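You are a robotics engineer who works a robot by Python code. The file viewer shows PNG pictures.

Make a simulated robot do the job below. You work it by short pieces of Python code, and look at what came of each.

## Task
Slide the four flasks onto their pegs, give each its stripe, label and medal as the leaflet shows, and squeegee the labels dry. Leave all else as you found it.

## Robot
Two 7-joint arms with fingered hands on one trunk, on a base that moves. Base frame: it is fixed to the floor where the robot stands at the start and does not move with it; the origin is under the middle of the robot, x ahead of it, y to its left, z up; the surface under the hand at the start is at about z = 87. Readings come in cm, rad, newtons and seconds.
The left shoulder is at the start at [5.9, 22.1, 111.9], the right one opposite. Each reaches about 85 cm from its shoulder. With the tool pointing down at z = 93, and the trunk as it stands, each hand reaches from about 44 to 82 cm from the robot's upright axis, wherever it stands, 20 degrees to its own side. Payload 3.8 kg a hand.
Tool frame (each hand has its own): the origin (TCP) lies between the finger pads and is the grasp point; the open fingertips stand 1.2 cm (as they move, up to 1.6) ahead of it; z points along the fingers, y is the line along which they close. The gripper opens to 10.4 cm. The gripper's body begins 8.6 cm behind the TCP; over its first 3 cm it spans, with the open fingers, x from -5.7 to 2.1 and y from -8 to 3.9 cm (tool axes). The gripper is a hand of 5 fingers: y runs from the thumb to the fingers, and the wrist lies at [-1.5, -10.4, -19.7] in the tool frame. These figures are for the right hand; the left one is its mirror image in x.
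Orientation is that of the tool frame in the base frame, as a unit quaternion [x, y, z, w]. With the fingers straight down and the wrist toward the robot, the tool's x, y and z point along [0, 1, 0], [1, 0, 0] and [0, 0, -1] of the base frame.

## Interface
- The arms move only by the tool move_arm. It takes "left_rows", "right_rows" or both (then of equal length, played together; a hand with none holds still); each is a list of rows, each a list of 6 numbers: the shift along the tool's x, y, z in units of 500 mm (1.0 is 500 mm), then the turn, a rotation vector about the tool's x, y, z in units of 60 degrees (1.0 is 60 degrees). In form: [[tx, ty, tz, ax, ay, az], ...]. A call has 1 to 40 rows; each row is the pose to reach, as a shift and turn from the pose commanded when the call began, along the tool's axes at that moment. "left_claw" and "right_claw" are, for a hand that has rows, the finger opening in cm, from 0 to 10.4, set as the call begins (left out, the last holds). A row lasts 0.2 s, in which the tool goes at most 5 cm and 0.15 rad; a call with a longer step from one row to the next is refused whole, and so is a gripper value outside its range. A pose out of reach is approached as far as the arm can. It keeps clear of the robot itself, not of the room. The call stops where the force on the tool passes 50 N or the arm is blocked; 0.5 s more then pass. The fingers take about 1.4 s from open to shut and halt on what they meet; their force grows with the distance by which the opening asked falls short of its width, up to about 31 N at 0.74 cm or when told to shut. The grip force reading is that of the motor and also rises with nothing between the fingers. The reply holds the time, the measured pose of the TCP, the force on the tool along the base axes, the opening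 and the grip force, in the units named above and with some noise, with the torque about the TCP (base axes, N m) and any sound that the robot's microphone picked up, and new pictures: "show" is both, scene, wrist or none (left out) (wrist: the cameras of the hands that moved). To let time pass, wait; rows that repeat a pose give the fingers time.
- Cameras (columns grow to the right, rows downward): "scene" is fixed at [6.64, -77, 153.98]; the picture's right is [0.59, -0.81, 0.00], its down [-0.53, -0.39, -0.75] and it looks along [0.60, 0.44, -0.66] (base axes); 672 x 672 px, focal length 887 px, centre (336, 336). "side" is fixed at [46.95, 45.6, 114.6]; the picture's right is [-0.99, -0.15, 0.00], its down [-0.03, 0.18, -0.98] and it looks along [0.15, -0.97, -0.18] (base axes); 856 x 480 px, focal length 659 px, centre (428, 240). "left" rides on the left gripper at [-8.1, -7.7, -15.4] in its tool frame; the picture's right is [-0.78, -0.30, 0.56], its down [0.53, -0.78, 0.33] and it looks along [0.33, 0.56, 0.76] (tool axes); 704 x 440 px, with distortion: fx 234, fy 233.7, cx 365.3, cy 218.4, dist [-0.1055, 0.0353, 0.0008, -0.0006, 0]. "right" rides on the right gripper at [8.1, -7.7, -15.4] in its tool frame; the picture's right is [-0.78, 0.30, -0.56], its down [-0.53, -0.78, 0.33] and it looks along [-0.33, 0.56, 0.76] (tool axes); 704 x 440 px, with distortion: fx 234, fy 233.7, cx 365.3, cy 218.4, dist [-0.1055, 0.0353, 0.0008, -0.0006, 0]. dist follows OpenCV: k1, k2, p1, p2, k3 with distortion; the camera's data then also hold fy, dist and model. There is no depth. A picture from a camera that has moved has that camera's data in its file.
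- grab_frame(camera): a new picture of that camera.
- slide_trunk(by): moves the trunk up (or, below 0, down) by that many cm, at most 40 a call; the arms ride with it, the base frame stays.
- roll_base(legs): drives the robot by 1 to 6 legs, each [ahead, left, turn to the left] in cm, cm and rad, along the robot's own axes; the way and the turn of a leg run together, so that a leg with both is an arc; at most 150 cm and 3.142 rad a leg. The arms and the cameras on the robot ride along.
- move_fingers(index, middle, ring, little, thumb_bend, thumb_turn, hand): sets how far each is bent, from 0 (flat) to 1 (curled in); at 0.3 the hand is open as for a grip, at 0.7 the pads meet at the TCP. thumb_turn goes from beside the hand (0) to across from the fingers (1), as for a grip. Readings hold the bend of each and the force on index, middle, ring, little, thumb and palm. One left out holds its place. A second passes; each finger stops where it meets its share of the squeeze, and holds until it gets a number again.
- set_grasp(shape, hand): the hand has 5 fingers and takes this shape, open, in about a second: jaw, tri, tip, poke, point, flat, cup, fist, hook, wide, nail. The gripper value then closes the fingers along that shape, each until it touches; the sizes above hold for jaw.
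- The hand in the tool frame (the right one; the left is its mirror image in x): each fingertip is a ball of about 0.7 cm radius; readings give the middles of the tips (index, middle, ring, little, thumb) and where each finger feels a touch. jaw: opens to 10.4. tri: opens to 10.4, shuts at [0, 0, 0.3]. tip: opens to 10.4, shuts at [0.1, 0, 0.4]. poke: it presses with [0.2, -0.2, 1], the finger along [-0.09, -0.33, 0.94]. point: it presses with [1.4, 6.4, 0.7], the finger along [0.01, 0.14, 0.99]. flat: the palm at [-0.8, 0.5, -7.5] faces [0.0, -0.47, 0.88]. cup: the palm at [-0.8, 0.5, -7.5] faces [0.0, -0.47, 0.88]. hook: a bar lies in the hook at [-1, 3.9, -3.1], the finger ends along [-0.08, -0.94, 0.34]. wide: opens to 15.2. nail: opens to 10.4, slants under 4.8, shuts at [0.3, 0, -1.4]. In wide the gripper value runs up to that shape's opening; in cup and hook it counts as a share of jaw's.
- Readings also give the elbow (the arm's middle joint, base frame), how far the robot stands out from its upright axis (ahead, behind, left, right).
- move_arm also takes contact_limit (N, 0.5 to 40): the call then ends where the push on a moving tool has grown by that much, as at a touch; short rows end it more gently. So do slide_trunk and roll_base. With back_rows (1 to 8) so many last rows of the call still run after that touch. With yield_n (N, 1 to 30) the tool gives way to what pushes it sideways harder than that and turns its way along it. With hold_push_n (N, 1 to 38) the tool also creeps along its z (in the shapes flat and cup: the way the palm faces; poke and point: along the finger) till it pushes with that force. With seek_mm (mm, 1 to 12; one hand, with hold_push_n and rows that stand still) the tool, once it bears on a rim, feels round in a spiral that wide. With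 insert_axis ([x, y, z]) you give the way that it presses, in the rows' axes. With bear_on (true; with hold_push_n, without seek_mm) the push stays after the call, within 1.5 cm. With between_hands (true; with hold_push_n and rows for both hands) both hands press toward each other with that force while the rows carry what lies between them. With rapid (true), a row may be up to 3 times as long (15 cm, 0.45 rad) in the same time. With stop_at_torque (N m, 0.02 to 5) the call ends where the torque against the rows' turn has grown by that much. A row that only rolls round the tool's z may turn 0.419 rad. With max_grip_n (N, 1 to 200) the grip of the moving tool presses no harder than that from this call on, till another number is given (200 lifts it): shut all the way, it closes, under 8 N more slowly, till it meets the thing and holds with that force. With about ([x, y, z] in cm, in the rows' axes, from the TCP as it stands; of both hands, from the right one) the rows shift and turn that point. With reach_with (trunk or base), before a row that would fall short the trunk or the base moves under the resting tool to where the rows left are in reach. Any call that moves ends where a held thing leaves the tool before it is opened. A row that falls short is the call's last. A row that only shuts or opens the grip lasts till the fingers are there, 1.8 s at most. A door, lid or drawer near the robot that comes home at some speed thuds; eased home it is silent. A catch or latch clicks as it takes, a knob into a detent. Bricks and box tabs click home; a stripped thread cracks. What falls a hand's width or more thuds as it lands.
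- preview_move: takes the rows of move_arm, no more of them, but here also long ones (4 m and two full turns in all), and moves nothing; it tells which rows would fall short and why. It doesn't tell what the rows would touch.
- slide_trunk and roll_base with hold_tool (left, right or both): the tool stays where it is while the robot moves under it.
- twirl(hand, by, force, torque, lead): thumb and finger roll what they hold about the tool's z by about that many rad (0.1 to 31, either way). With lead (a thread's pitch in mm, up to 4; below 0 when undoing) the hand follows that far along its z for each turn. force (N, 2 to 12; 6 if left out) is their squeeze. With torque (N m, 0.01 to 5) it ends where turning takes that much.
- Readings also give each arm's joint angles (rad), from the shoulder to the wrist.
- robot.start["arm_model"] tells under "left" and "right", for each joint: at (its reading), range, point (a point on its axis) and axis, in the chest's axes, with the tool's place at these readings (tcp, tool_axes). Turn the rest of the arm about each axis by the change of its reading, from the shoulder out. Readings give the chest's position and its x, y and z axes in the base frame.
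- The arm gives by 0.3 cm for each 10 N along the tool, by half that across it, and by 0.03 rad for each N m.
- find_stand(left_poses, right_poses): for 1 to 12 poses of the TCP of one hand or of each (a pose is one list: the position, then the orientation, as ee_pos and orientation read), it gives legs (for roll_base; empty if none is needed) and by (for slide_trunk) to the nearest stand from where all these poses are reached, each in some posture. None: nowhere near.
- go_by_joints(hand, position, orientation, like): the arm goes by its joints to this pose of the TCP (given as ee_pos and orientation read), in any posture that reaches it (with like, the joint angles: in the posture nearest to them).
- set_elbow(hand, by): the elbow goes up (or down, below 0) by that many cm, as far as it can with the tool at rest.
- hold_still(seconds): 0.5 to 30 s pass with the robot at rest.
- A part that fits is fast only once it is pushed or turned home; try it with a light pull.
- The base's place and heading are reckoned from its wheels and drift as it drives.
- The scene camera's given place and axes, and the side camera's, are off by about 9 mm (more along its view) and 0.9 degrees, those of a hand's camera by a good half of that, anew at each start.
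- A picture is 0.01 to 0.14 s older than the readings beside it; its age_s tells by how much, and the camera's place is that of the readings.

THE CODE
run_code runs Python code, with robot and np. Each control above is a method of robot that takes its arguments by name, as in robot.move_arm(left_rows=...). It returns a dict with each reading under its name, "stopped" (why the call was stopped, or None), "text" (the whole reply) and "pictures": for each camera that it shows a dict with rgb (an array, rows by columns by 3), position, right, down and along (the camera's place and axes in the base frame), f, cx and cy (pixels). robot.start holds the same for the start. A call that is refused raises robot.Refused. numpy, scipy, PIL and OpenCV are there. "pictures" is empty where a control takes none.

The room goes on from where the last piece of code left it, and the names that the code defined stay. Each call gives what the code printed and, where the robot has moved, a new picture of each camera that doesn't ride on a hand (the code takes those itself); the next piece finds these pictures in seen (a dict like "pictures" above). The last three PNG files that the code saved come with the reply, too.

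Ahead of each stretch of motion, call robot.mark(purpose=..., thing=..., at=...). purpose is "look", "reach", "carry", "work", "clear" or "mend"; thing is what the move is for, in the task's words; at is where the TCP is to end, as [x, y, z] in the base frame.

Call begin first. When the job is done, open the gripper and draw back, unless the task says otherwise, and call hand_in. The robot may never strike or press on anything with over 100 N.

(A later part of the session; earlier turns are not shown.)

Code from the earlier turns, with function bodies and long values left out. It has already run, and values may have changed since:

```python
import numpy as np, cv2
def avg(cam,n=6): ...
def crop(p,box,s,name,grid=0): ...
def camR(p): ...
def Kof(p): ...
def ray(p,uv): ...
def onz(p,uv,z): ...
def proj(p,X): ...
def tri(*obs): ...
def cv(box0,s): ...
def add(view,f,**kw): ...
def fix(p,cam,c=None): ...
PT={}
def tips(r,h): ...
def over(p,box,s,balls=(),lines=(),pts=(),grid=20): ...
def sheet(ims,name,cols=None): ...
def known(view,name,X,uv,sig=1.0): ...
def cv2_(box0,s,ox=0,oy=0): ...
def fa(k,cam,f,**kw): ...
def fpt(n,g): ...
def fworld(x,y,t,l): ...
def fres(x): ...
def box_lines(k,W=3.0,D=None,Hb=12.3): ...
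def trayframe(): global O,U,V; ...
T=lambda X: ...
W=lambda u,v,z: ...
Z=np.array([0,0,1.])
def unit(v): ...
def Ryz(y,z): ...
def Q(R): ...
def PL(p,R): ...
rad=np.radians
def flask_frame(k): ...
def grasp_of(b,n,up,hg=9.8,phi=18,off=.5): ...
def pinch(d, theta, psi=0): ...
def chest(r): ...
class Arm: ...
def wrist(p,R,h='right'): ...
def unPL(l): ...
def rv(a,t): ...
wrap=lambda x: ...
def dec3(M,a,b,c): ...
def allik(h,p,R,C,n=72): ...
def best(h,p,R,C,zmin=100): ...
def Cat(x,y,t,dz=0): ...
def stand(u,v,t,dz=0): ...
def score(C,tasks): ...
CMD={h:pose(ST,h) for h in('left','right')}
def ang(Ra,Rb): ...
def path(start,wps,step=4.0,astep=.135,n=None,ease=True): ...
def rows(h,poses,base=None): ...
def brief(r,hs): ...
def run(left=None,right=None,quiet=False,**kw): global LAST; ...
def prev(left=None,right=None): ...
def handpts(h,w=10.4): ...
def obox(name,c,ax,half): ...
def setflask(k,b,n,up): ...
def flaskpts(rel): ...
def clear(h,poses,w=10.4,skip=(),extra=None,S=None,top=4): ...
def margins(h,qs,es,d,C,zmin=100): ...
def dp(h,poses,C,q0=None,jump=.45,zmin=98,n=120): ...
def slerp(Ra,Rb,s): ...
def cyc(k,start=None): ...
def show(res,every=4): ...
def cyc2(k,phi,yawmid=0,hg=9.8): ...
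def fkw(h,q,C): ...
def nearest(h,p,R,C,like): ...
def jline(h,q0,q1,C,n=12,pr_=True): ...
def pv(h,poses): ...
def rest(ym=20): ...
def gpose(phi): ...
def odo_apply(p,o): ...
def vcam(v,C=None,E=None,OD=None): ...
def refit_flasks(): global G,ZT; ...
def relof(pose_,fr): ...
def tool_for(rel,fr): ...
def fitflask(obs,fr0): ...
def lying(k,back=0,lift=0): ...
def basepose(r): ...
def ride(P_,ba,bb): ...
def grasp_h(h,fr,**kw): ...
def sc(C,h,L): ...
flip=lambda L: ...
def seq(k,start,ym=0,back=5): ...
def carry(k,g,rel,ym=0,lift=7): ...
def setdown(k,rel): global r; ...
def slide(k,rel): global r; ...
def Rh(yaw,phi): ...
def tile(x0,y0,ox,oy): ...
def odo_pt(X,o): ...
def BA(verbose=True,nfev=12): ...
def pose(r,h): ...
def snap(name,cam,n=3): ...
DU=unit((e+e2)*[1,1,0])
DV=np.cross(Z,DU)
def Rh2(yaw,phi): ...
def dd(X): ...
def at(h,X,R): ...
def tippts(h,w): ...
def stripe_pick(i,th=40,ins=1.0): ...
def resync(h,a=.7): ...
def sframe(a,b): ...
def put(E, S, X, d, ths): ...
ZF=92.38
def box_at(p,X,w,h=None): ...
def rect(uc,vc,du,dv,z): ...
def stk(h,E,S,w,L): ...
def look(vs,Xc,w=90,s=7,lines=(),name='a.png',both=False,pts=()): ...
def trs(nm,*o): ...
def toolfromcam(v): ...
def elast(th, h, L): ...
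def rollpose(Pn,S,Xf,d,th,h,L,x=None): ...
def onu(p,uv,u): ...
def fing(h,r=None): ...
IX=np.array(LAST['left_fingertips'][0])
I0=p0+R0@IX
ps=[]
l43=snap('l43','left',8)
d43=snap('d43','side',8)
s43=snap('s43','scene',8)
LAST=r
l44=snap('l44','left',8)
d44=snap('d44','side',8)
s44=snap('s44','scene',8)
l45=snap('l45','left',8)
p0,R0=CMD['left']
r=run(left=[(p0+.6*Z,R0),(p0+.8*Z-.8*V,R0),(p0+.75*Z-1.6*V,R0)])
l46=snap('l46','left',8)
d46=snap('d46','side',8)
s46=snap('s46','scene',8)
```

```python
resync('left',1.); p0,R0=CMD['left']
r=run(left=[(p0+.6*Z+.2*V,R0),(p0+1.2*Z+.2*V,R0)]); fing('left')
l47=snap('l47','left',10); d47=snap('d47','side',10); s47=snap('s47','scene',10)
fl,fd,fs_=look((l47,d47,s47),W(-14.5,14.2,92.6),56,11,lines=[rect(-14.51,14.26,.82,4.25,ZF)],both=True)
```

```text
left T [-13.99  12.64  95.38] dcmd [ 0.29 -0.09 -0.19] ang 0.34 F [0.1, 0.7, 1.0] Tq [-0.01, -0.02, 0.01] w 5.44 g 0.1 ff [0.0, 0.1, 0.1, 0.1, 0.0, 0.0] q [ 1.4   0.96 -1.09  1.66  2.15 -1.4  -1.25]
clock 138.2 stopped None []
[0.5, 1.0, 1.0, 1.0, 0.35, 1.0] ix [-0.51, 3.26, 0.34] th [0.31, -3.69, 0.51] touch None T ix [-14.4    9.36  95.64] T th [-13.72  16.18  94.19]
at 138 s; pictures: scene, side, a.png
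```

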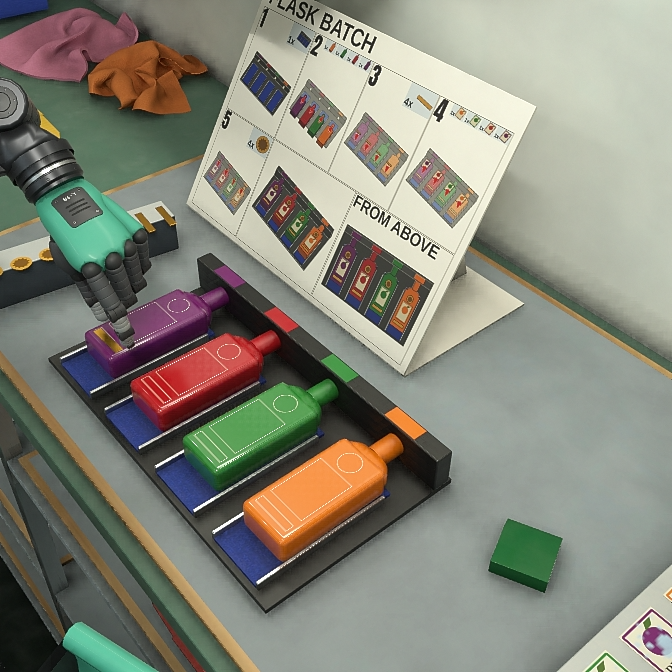

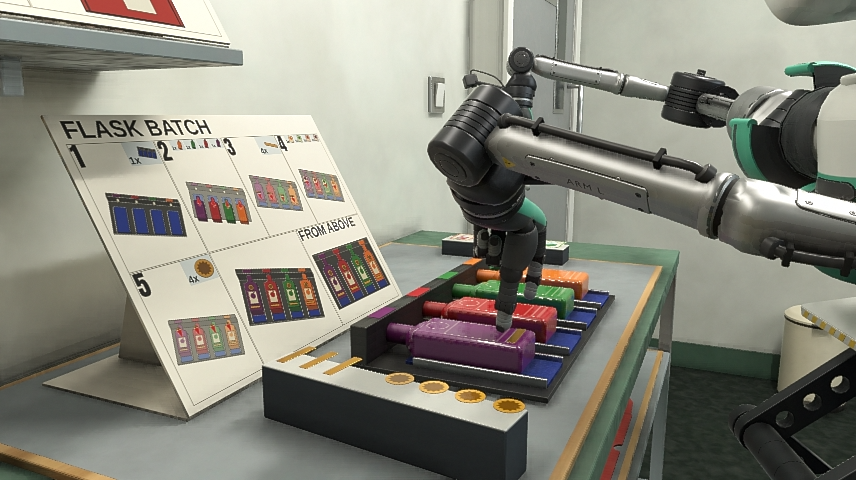

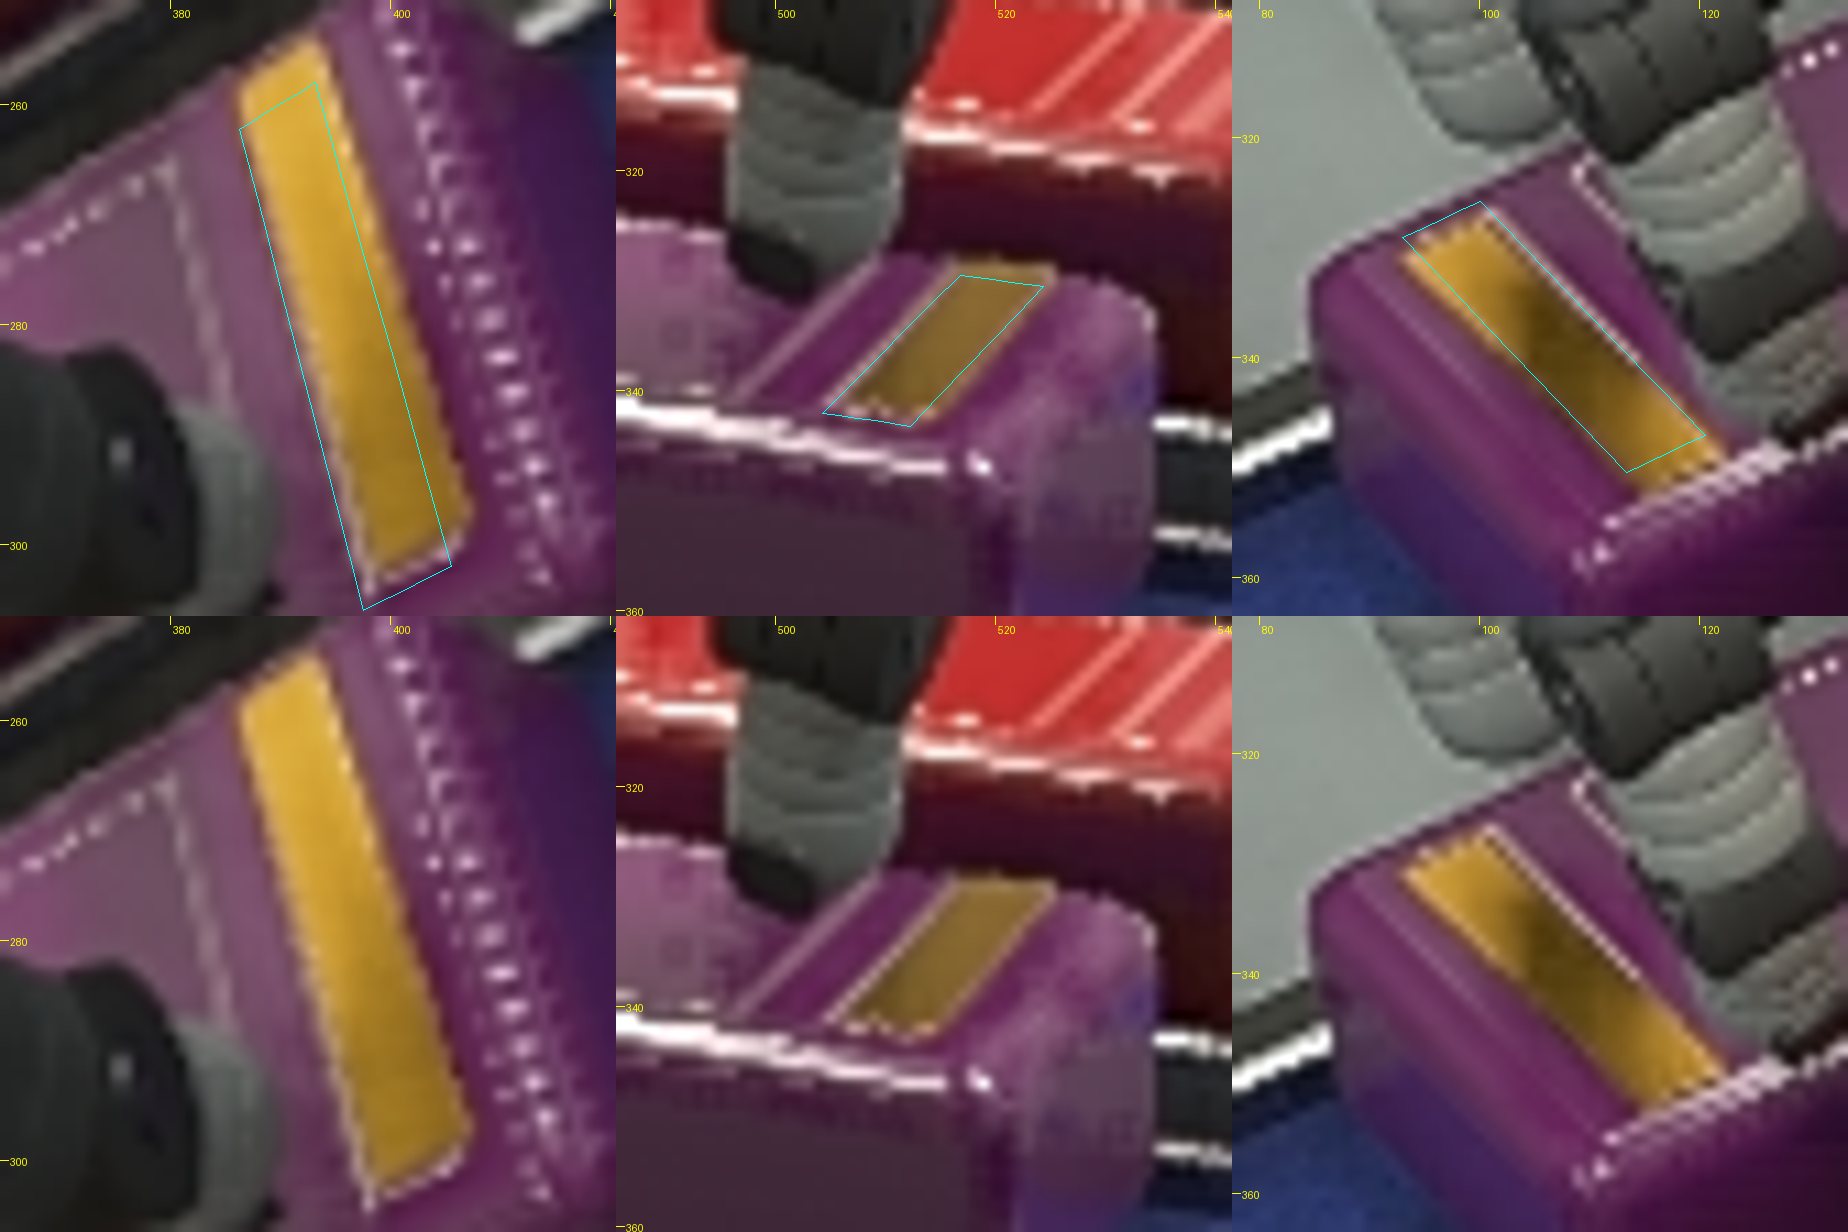

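```python
resync('left',1.)
IXC=np.array([-.25,.35,.37])
Rp=pinch(V,70); tgt=(W(-14.58,12.45,ZF+.78+.3)-Rp@IXC,Rp)
ps=path(CMD['left'],[(tgt[0]+.9*Z,slerp(CMD['left'][1],Rp,.75)),tgt],step=1.2,astep=.13)
print(len(ps))
robot.mark(purpose='work',thing='rub the stripe down on the purple flask',at=list(map(float,tgt[0]+3.3*V-.4*Z)))
r=run(left=ps,left_claw=0); fing('left'); print(r['left_shape'])
l48=snap('l48','left',8); d48=snap('d48','side',8); s48=snap('s48','scene',8)
fl,fd,fs_=look((l48,d48,s48),W(-14.5,13.6,92.8),62,10)
```

```text
6
left T [-14.39  12.52  94.02] dcmd [-0.09 -0.11  0.09] ang 0.33 F [0.4, -0.1, -0.2] Tq [-0.01, 0.0, -0.03] w 1.84 g 0.0 ff [0.3, 0.0, 0.0, 0.0, 0.0, 0.0] q [ 1.62  0.79 -1.3   1.74  1.76 -1.59 -0.93]
clock 139.9 stopped None []
[0.66, 0.93, 0.95, 0.96, 0.54, 1.0] ix [-0.06, 0.87, 0.52] th [-0.01, -3.03, 0.28] touch None T ix [-14.45  11.89  93.23] T th [-14.39  15.46  94.81]
tip
at 141 s; pictures: scene, side, a.png
```

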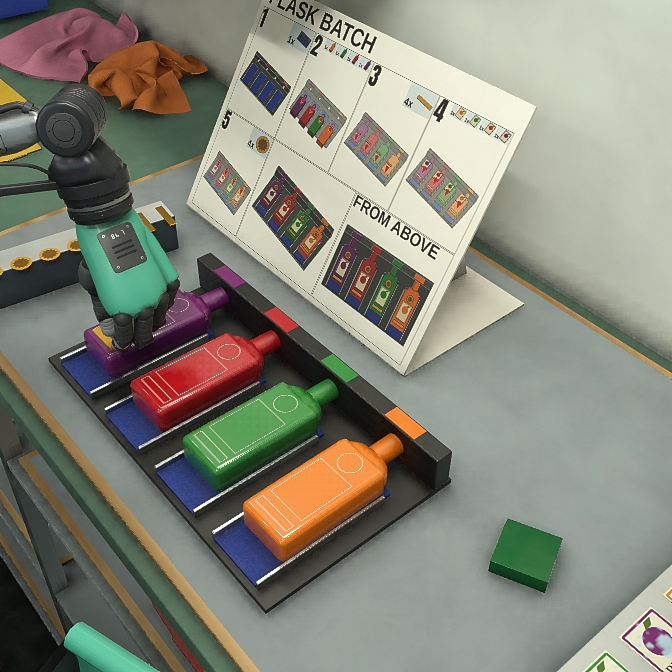

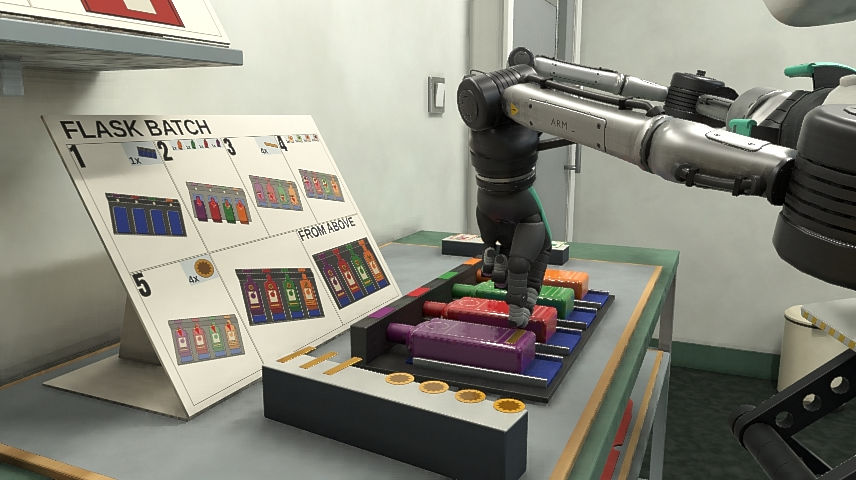

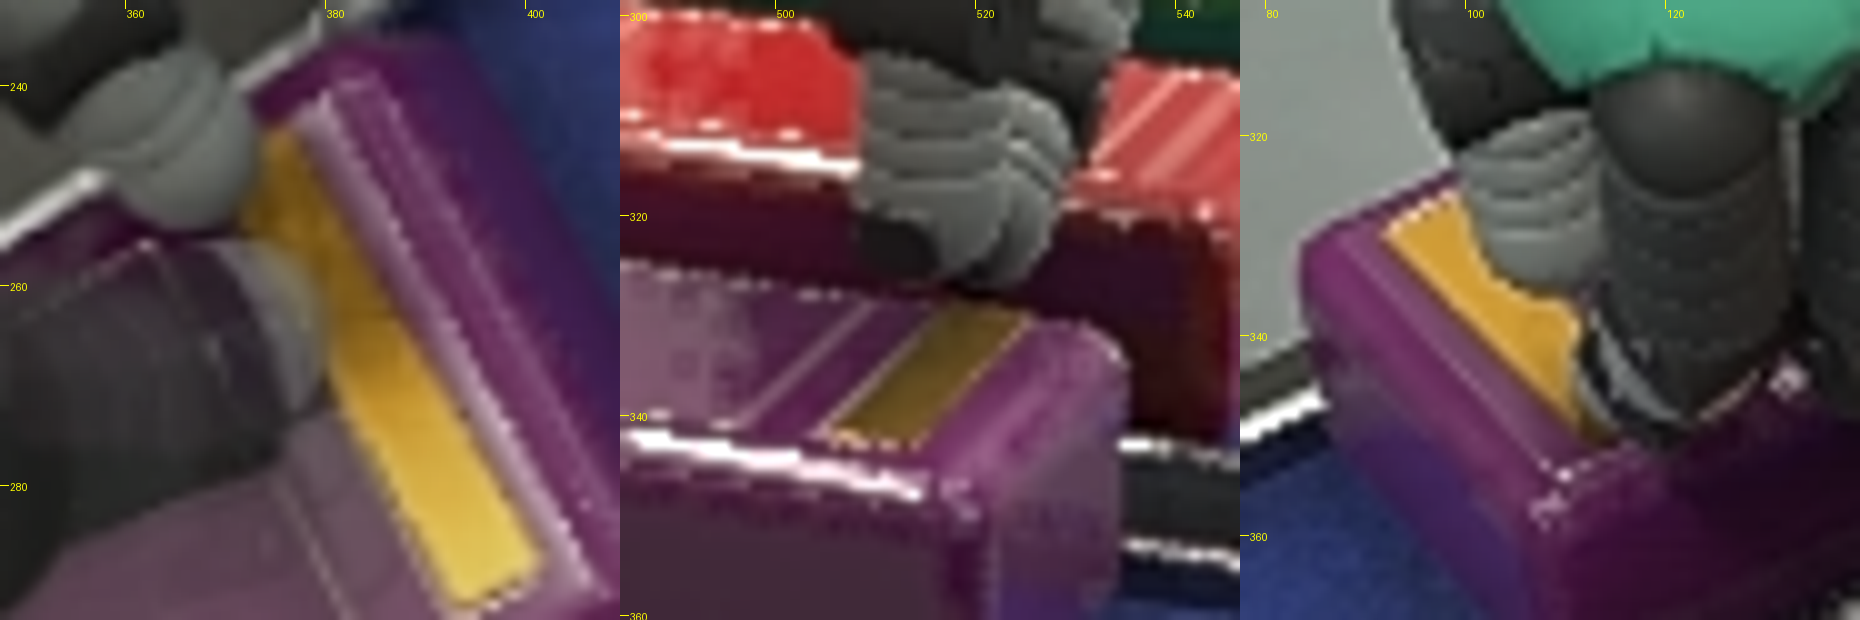

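```python
p0,R0=CMD['left']
r=run(left=[(p0,R0),(p0,R0),(p0,R0),(p0+.2*V,R0),(p0+.45*V,R0)],hold_push_n=7); fing('left')
l49=snap('l49','left',8); d49=snap('d49','side',8); s49=snap('s49','scene',8)
fl,fd,fs_=look((l49,d49,s49),W(-14.5,14.2,92.6),62,10)
```

```text
(resynced left )
left T [-14.25  13.5   93.24] dcmd [0. 0. 0.] ang 0.0 F [0.3, 0.3, -0.4] Tq [0.02, 0.01, -0.01] w 0.29 g 31.4 ff [0.0, 0.0, 0.0, 0.0, 0.0, 0.0] q [ 1.61  0.8  -1.3   1.74  1.75 -1.59 -0.96]
clock 142.6 stopped None []
[0.78, 1.0, 1.0, 1.0, 0.79, 1.0] ix [-0.55, -1.36, -0.72] th [0.5, 1.0, -0.57] touch None T ix [-14.79  14.53  94.38] T th [-13.75  12.36  93.43]
at 143 s; pictures: scene, side, a.png
```

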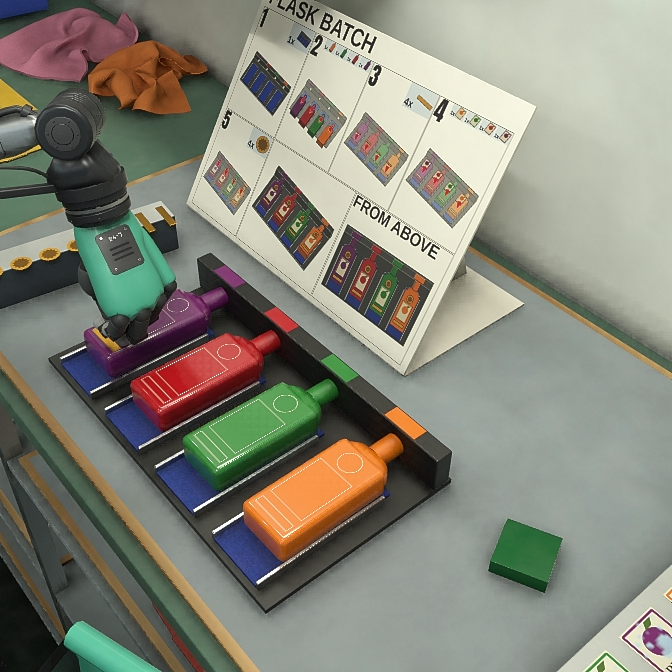

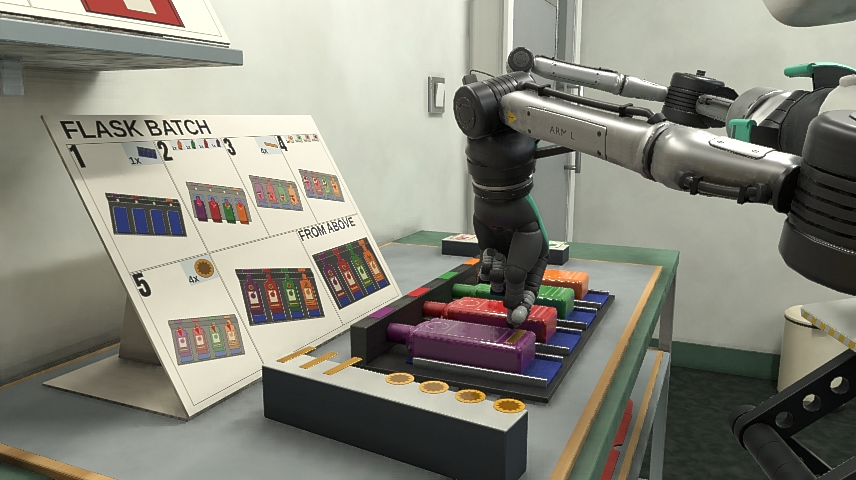

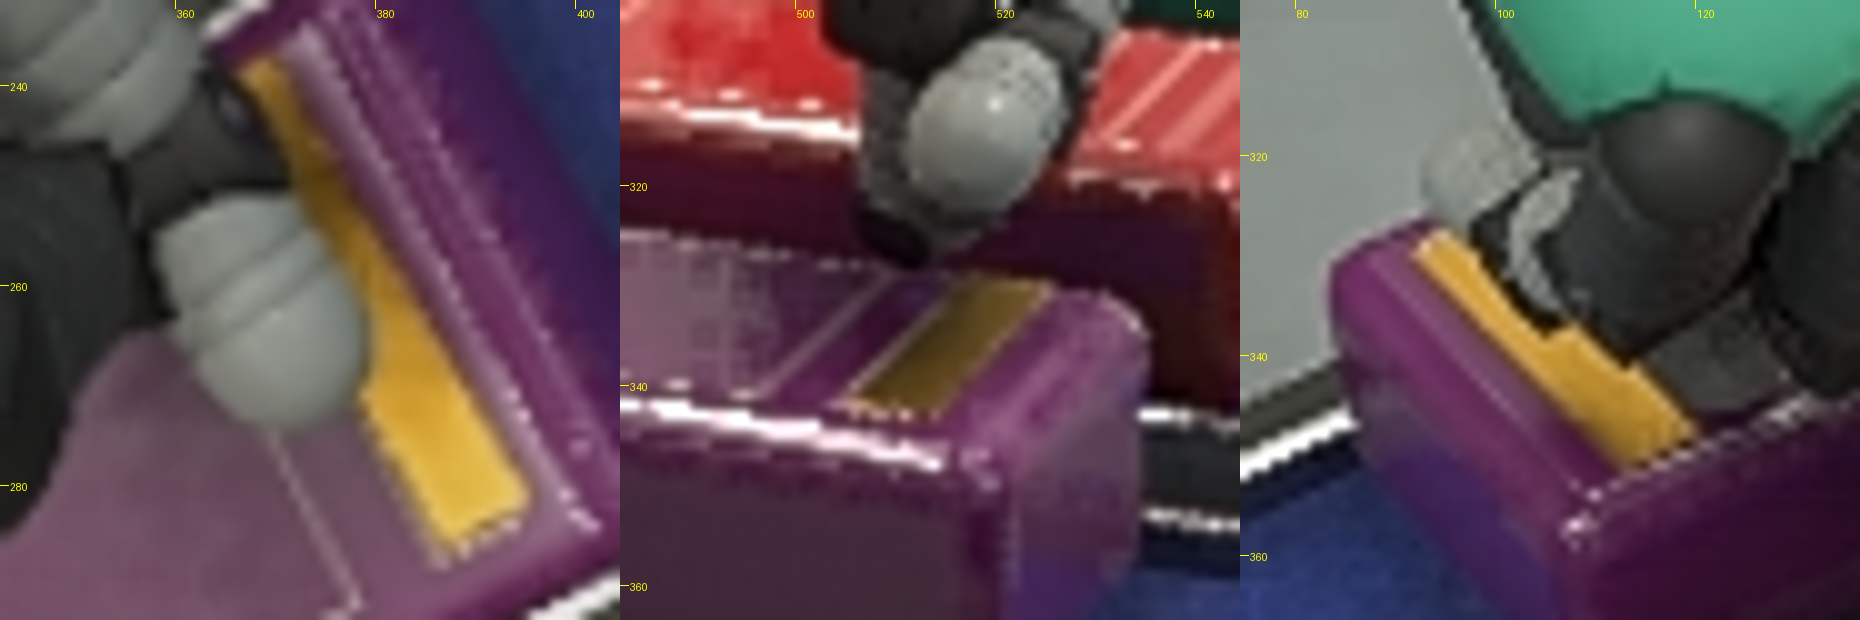

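```python
p0,R0=CMD['left']
robot.mark(purpose='mend',thing='stripe on the purple flask',at=list(map(float,p0+1.4*Z)))
r=run(left=[(p0+1.4*Z,R0)],quiet=True)
p0,R0=CMD['left']
r=run(left=[(p0+.1*V,R0),(p0+.3*V,R0),(p0+.5*V,R0)],left_claw=2.4,max_grip_n=12); fing('left')
```

```text
left T [-14.47  13.86  94.62] dcmd [-0.25 -0.07 -0.02] ang 0.16 F [-0.3, 0.5, 0.9] Tq [0.0, 0.05, 0.01] w 2.45 g 0.0 ff [0.0, 0.0, 0.0, 0.0, 0.0, 0.0] q [ 1.62  0.81 -1.28  1.73  1.76 -1.62 -0.96]
clock 145.2 stopped None []
[0.6, 0.93, 0.95, 0.96, 0.6, 1.0] ix [0.01, 1.86, 0.41] th [0.03, -2.02, 0.3] touch None T ix [-14.46  12.26  93.59] T th [-14.44  15.86  95.04]
at 145 s; pictures: scene, side
```

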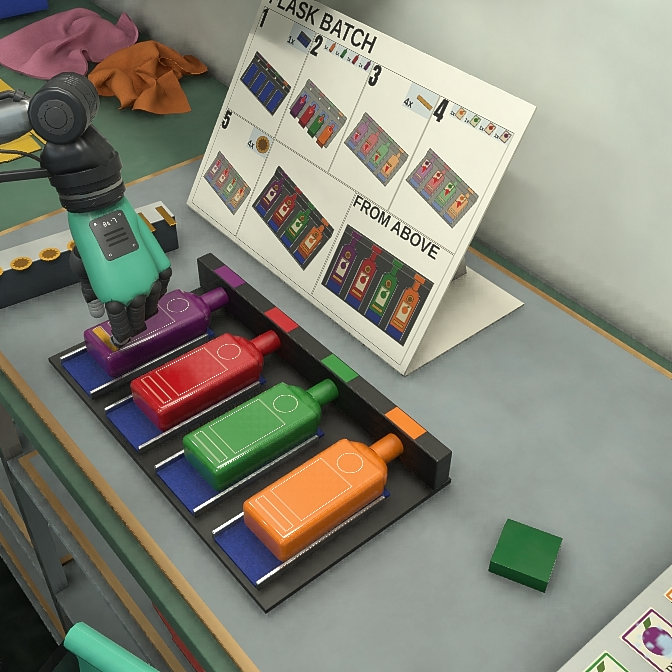

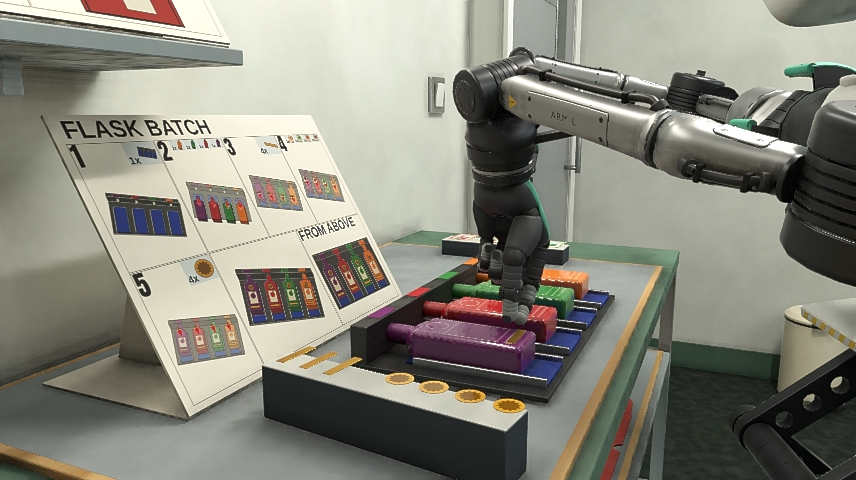

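```python
resync('left',1.); p0,R0=CMD['left']; p0=p0+.15*V-.05*U
robot.mark(purpose='work',thing='rub the stripe down on the purple flask',at=list(map(float,p0+3.3*V-.4*Z)))
r=run(left=[(p0-.25*Z,R0),(p0-.3*Z,R0),(p0-.3*Z,R0),(p0-.3*Z+.25*V,R0),(p0-.3*Z+.55*V,R0)],hold_push_n=6); fing('left')
l49=snap('l49','left',8); d49=snap('d49','side',8); s49=snap('s49','scene',8)
fl,fd,fs_=look((l49,d49,s49),W(-14.5,14.2,92.6),62,10)
```

```text
(resynced left )
left T [-14.53  14.62  94.07] dcmd [0. 0. 0.] ang 0.0 F [-0.6, -2.3, 5.7] Tq [-0.13, 0.07, -0.02] w 2.52 g 0.0 ff [5.9, 0.0, 0.0, 0.0, 0.0, 0.0] q [ 1.61  0.82 -1.28  1.73  1.76 -1.61 -0.99]
clock 146.8 stopped None []
[0.61, 0.93, 0.95, 0.96, 0.6, 1.0] ix [0.01, 1.86, 0.41] th [0.03, -2.02, 0.3] touch [[-0.3, 1.94, 1.18], None, None, None, None] T ix [-14.52  13.01  93.05] T th [-14.5   16.62  94.48]
at 147 s; pictures: scene, side, a.png
```

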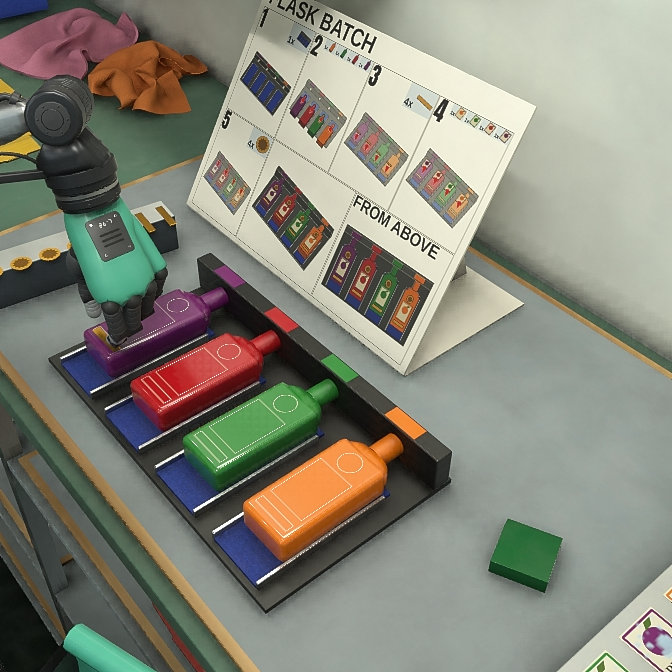

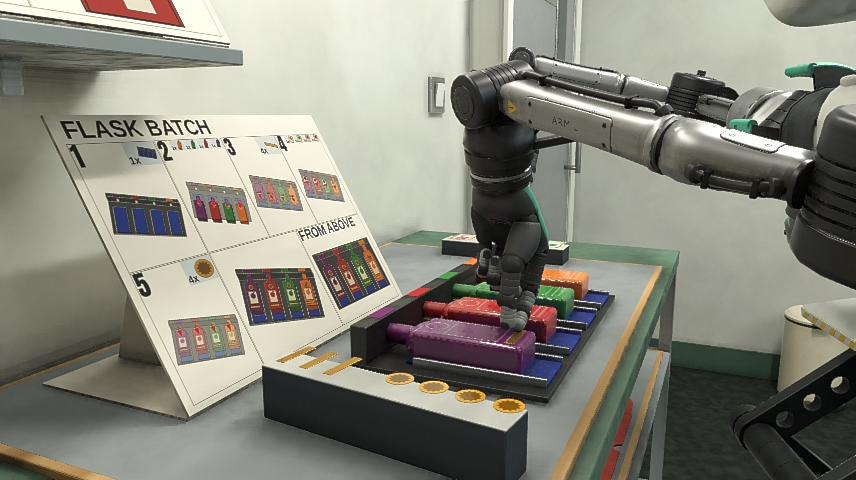

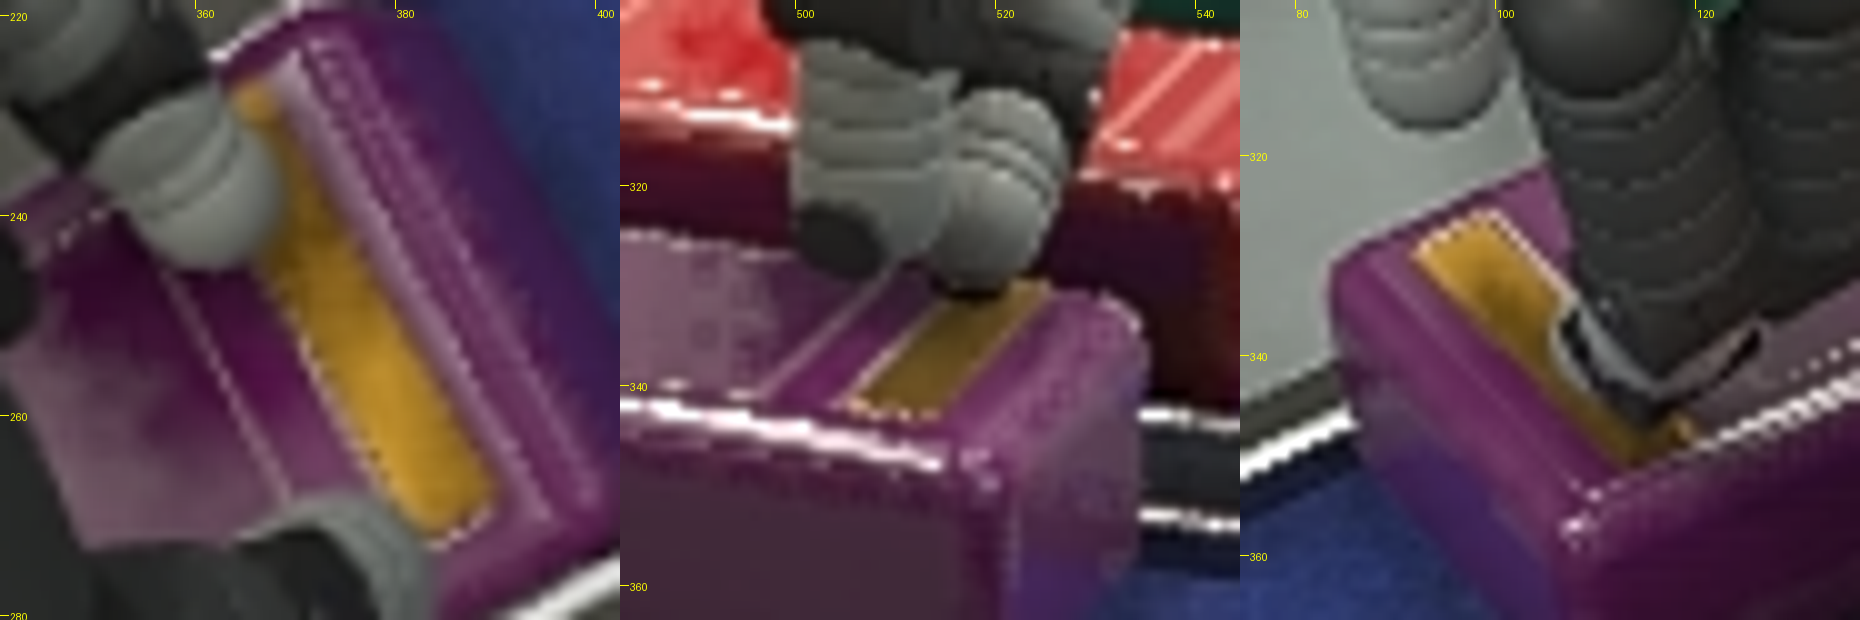

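```python
p0,R0=CMD['left']
r=run(left=[(p0+V*x+U*.2*min(1,x/1.2),R0) for x in(.5,1.2,1.9,2.5,2.85)],hold_push_n=7); fing('left')
CMD['left']=(CMD['left'][0]-Z*.2,CMD['left'][1])
gp=stripe_pick(3,40,.9); hi=(gp[0]-3*DV+3.2*Z,gp[1]); pre=(gp[0]-1.6*DV+.15*Z,gp[1])
p0,R0=CMD['left']
ps=path(CMD['left'],[(p0+2*Z+1*V+.3*U,slerp(R0,gp[1],.1)),hi,pre],step=3.5)
print(T(gp[0]),len(ps)); clear('left',ps+[gp],S=tippts('left',2.4)); print(pv('left',ps+[gp]))
```

```text
(resynced left )
left T [-14.26  17.38  94.32] dcmd [0. 0. 0.] ang 0.0 F [0.9, -0.7, -0.7] Tq [0.01, 0.0, 0.0] w 2.46 g 0.1 ff [0.1, 0.0, 0.0, 0.0, 0.1, 0.0] q [ 1.61  0.85 -1.27  1.68  1.76 -1.64 -1.05]
clock 148.3 stopped None []
[0.6, 0.93, 0.95, 0.96, 0.59, 1.0] ix [0.01, 1.86, 0.41] th [0.03, -2.02, 0.3] touch None T ix [-14.25  15.78  93.29] T th [-14.22  19.38  94.74]
[-3.75 28.   93.21] 7
clear left 8 rows [(0.85, 'disp', 7, (-0.0, -1.9, 0.3)), (1.07, 'wall', 6, (4.0, 3.0, -5.9)), (1.68, 'fp', 0, (-0.0, 1.9, 0.4)), (2.79, 'table', 7, (-0.0, 1.9, 0.4))]
every row is in reach
at 148 s; pictures: scene, side
```

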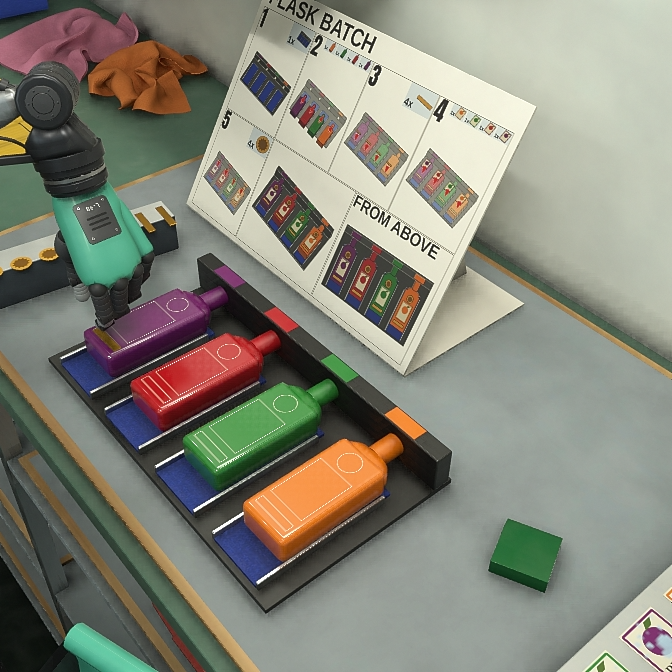

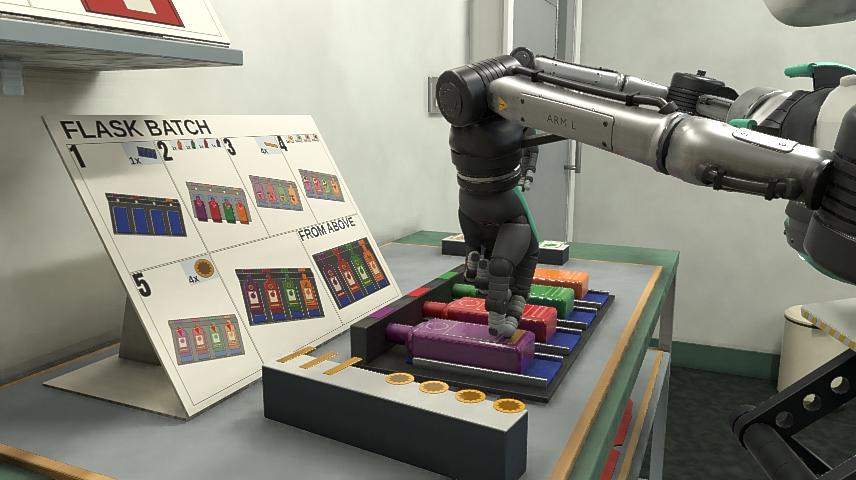

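```python
resync('left',1.); p0,R0=CMD['left']
r=run(left=[(p0-.4*Z-.1*V-.1*U,R0),(p0-.45*Z-.8*V-.1*U,R0),(p0-.45*Z-1.6*V-.1*U,R0)]); fing('left')
```

```text
left T [-14.4   15.85  93.97] dcmd [-0.02  0.08  0.1 ] ang 0.0 F [1.0, 1.6, 3.4] Tq [-0.05, -0.03, -0.03] w 2.6 g 0.1 ff [3.2, 0.0, 0.1, 0.0, 0.1, 0.0] q [ 1.6   0.83 -1.27  1.71  1.75 -1.62 -1.01]
clock 149.4 stopped None []
[0.63, 0.93, 0.95, 0.96, 0.6, 1.0] ix [-0.13, 1.55, 0.31] th [0.03, -2.02, 0.3] touch [[-0.27, 1.78, 1.09], None, None, None, None] T ix [-14.53  14.5   93.14] T th [-14.37  17.85  94.39]
at 149 s; pictures: scene, side
```

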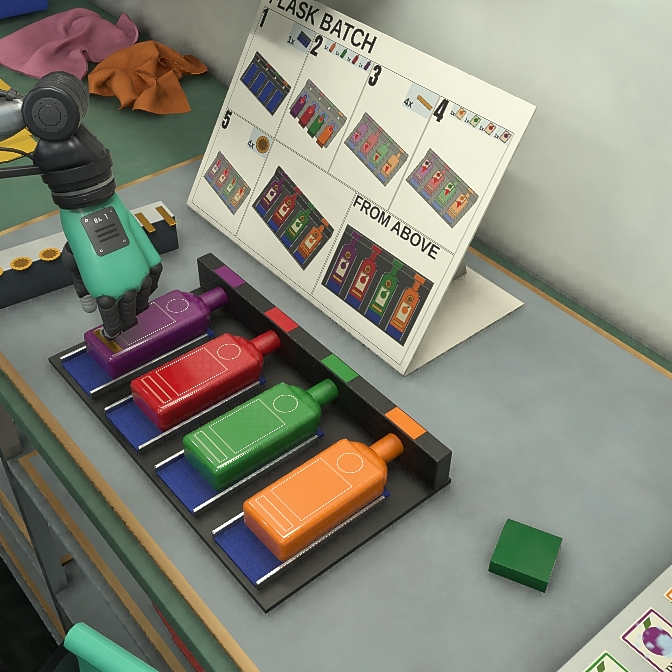

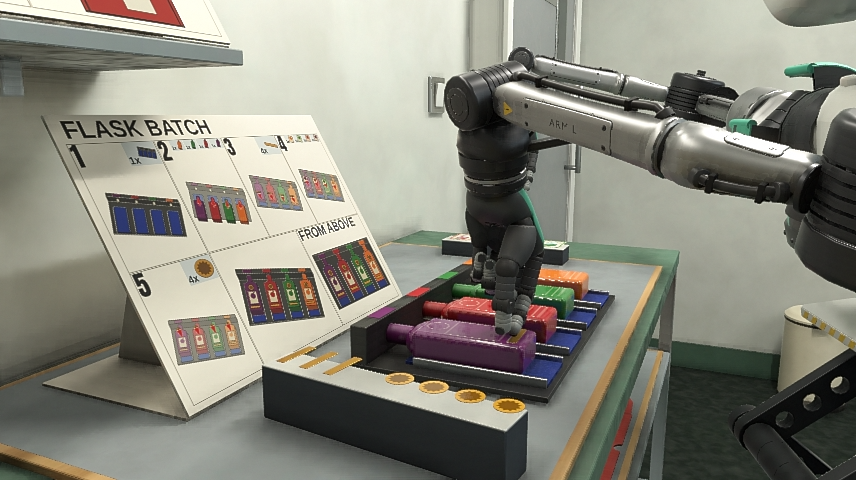

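```python
p0,R0=CMD['left']
r=run(left=[(p0-.22*Z+.15*V,R0),(p0-.22*Z+.5*V,R0)]); fing('left')
p0,R0=CMD['left']
ps=path(CMD['left'],[(p0+2.2*Z+1*V+.3*U,slerp(R0,gp[1],.1)),hi,pre],step=3.5)
robot.mark(purpose='reach',thing='stripe for the red flask',at=list(map(float,gp[0])))
r=run(left=ps); fing('left')
l50=snap('l50','left',6); d50=snap('d50','side',6); s50=snap('s50','scene',6)
def sline(i):
    c=(PT[f's{i}t']+PT[f's{i}i'])/2; return [c+a*DU*.45+b*DV*2.2 for a,b in((-1,-1),(1,-1),(1,1),(-1,1),(-1,-1))]
tp_=tips(LAST,'left'); Xc=gp[0]
ims=[over(p,box_at(p,Xc,90),7,balls=[(tp_[0],.7),(tp_[4],.7)],lines=[sline(3)]) for p in (l50,d50)]+[over(s50,box_at(s50,W(-14.5,14.2,92.4),63),10)]
sheet(ims,'a.png')
```

```text
left T [-14.49  16.07  94.22] dcmd [-0.18 -0.17  0.57] ang 0.45 F [-1.9, -0.9, 9.3] Tq [-0.14, 0.09, -0.03] w 2.6 g 0.1 ff [9.3, 0.0, 0.0, 0.0, 0.1, 0.0] q [ 1.6   0.84 -1.26  1.71  1.76 -1.63 -1.02]
clock 150.3 stopped None []
[0.6, 0.93, 0.95, 0.96, 0.6, 1.0] ix [-0.03, 1.98, 0.42] th [0.03, -2.02, 0.3] touch [[-0.28, 2.13, 1.27], None, None, None, None] T ix [-14.52  14.35  93.15] T th [-14.46  18.07  94.63]
left T [-3.86 26.38 93.36] dcmd [ 0.07 -0.05  0.  ] ang 0.37 F [0.1, -0.7, -0.2] Tq [-0.01, 0.03, 0.03] w 2.58 g 0.0 ff [0.1, 0.0, 0.1, 0.1, 0.1, 0.0] q [ 1.74  0.54 -1.49  1.23  1.32 -1.7  -1.35]
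clock 152.4 stopped None []
[0.6, 0.93, 0.95, 0.96, 0.6, 1.0] ix [-0.03, 1.98, 0.42] th [0.03, -2.02, 0.3] touch None T ix [-4.01 25.43 91.58] T th [-3.65 27.9  94.71]
at 152 s; pictures: scene, side, a.png
```

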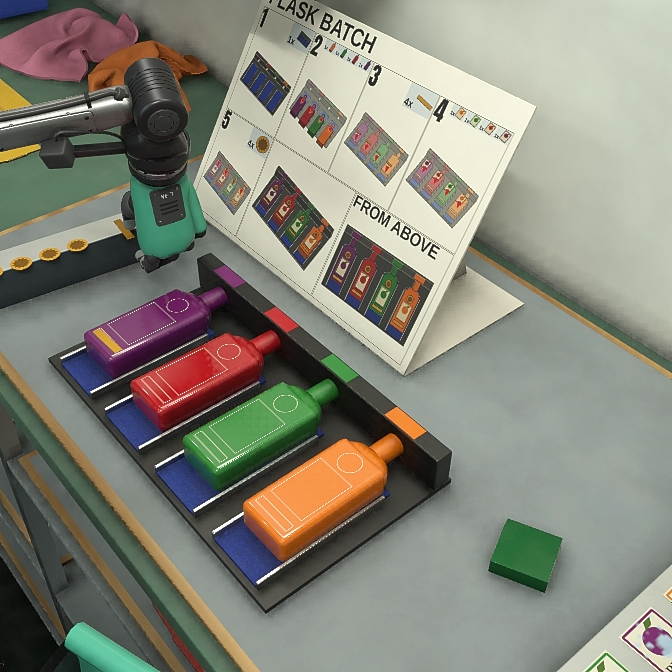

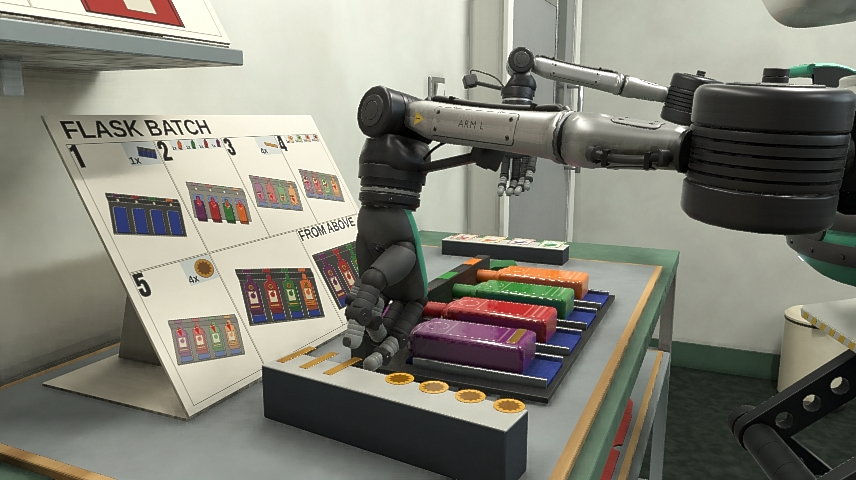

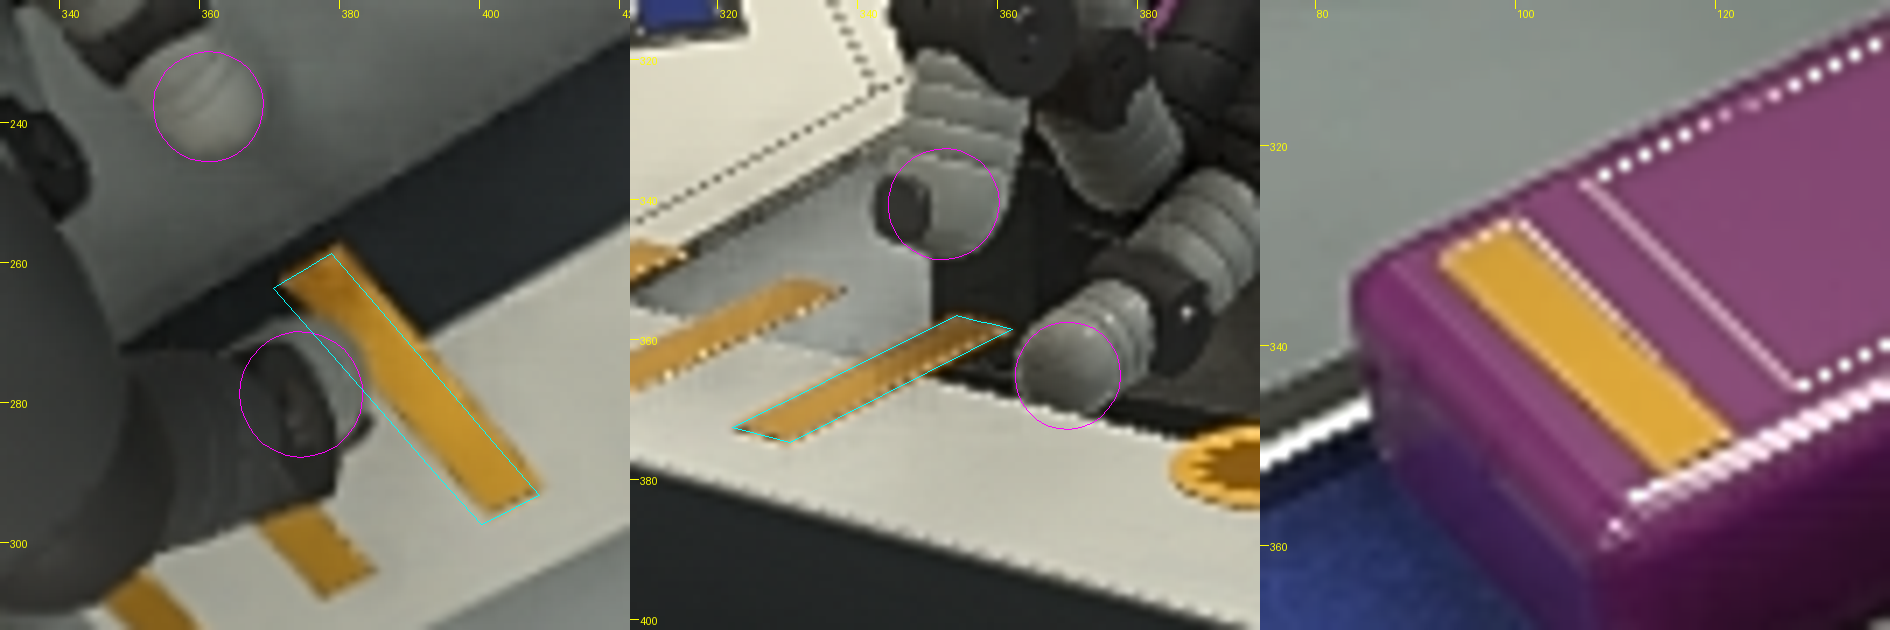

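```python
def pick_peel(gp,d=None,rise=4.5):
    d=DV if d is None else d
    resync('left'); p0,R0=CMD['left']
    r=run(left=[(p0+(gp[0]-p0)*.6,gp[1]),gp],quiet=True)
    r=run(left=[gp],left_claw=0,max_grip_n=6); fing('left')
    return r
r=pick_peel(gp)
l51=snap('l51','left',4); d51=snap('d51','side',4)
look((l51,d51),gp[0],80,7);
```

```text
left T [-3.78 27.96 93.12] dcmd [-0.05 -0.03 -0.09] ang 0.33 F [-0.5, 0.1, -0.1] Tq [0.0, -0.02, 0.01] w 0.04 g 6.2 ff [2.8, 0.0, 0.0, 0.1, 3.1, 0.1] q [ 1.73  0.55 -1.49  1.2   1.31 -1.69 -1.39]
clock 154.8 stopped None []
[0.71, 0.94, 0.96, 0.97, 0.68, 1.0] ix [-0.2, 0.29, 0.37] th [-0.05, -0.95, 0.13] touch [[-0.19, -0.14, 0.17], None, None, None, [-0.1, -0.32, 0.49]] T ix [-3.97 28.08 92.66] T th [-3.75 28.67 93.76]
at 155 s; pictures: scene, side, a.png
```

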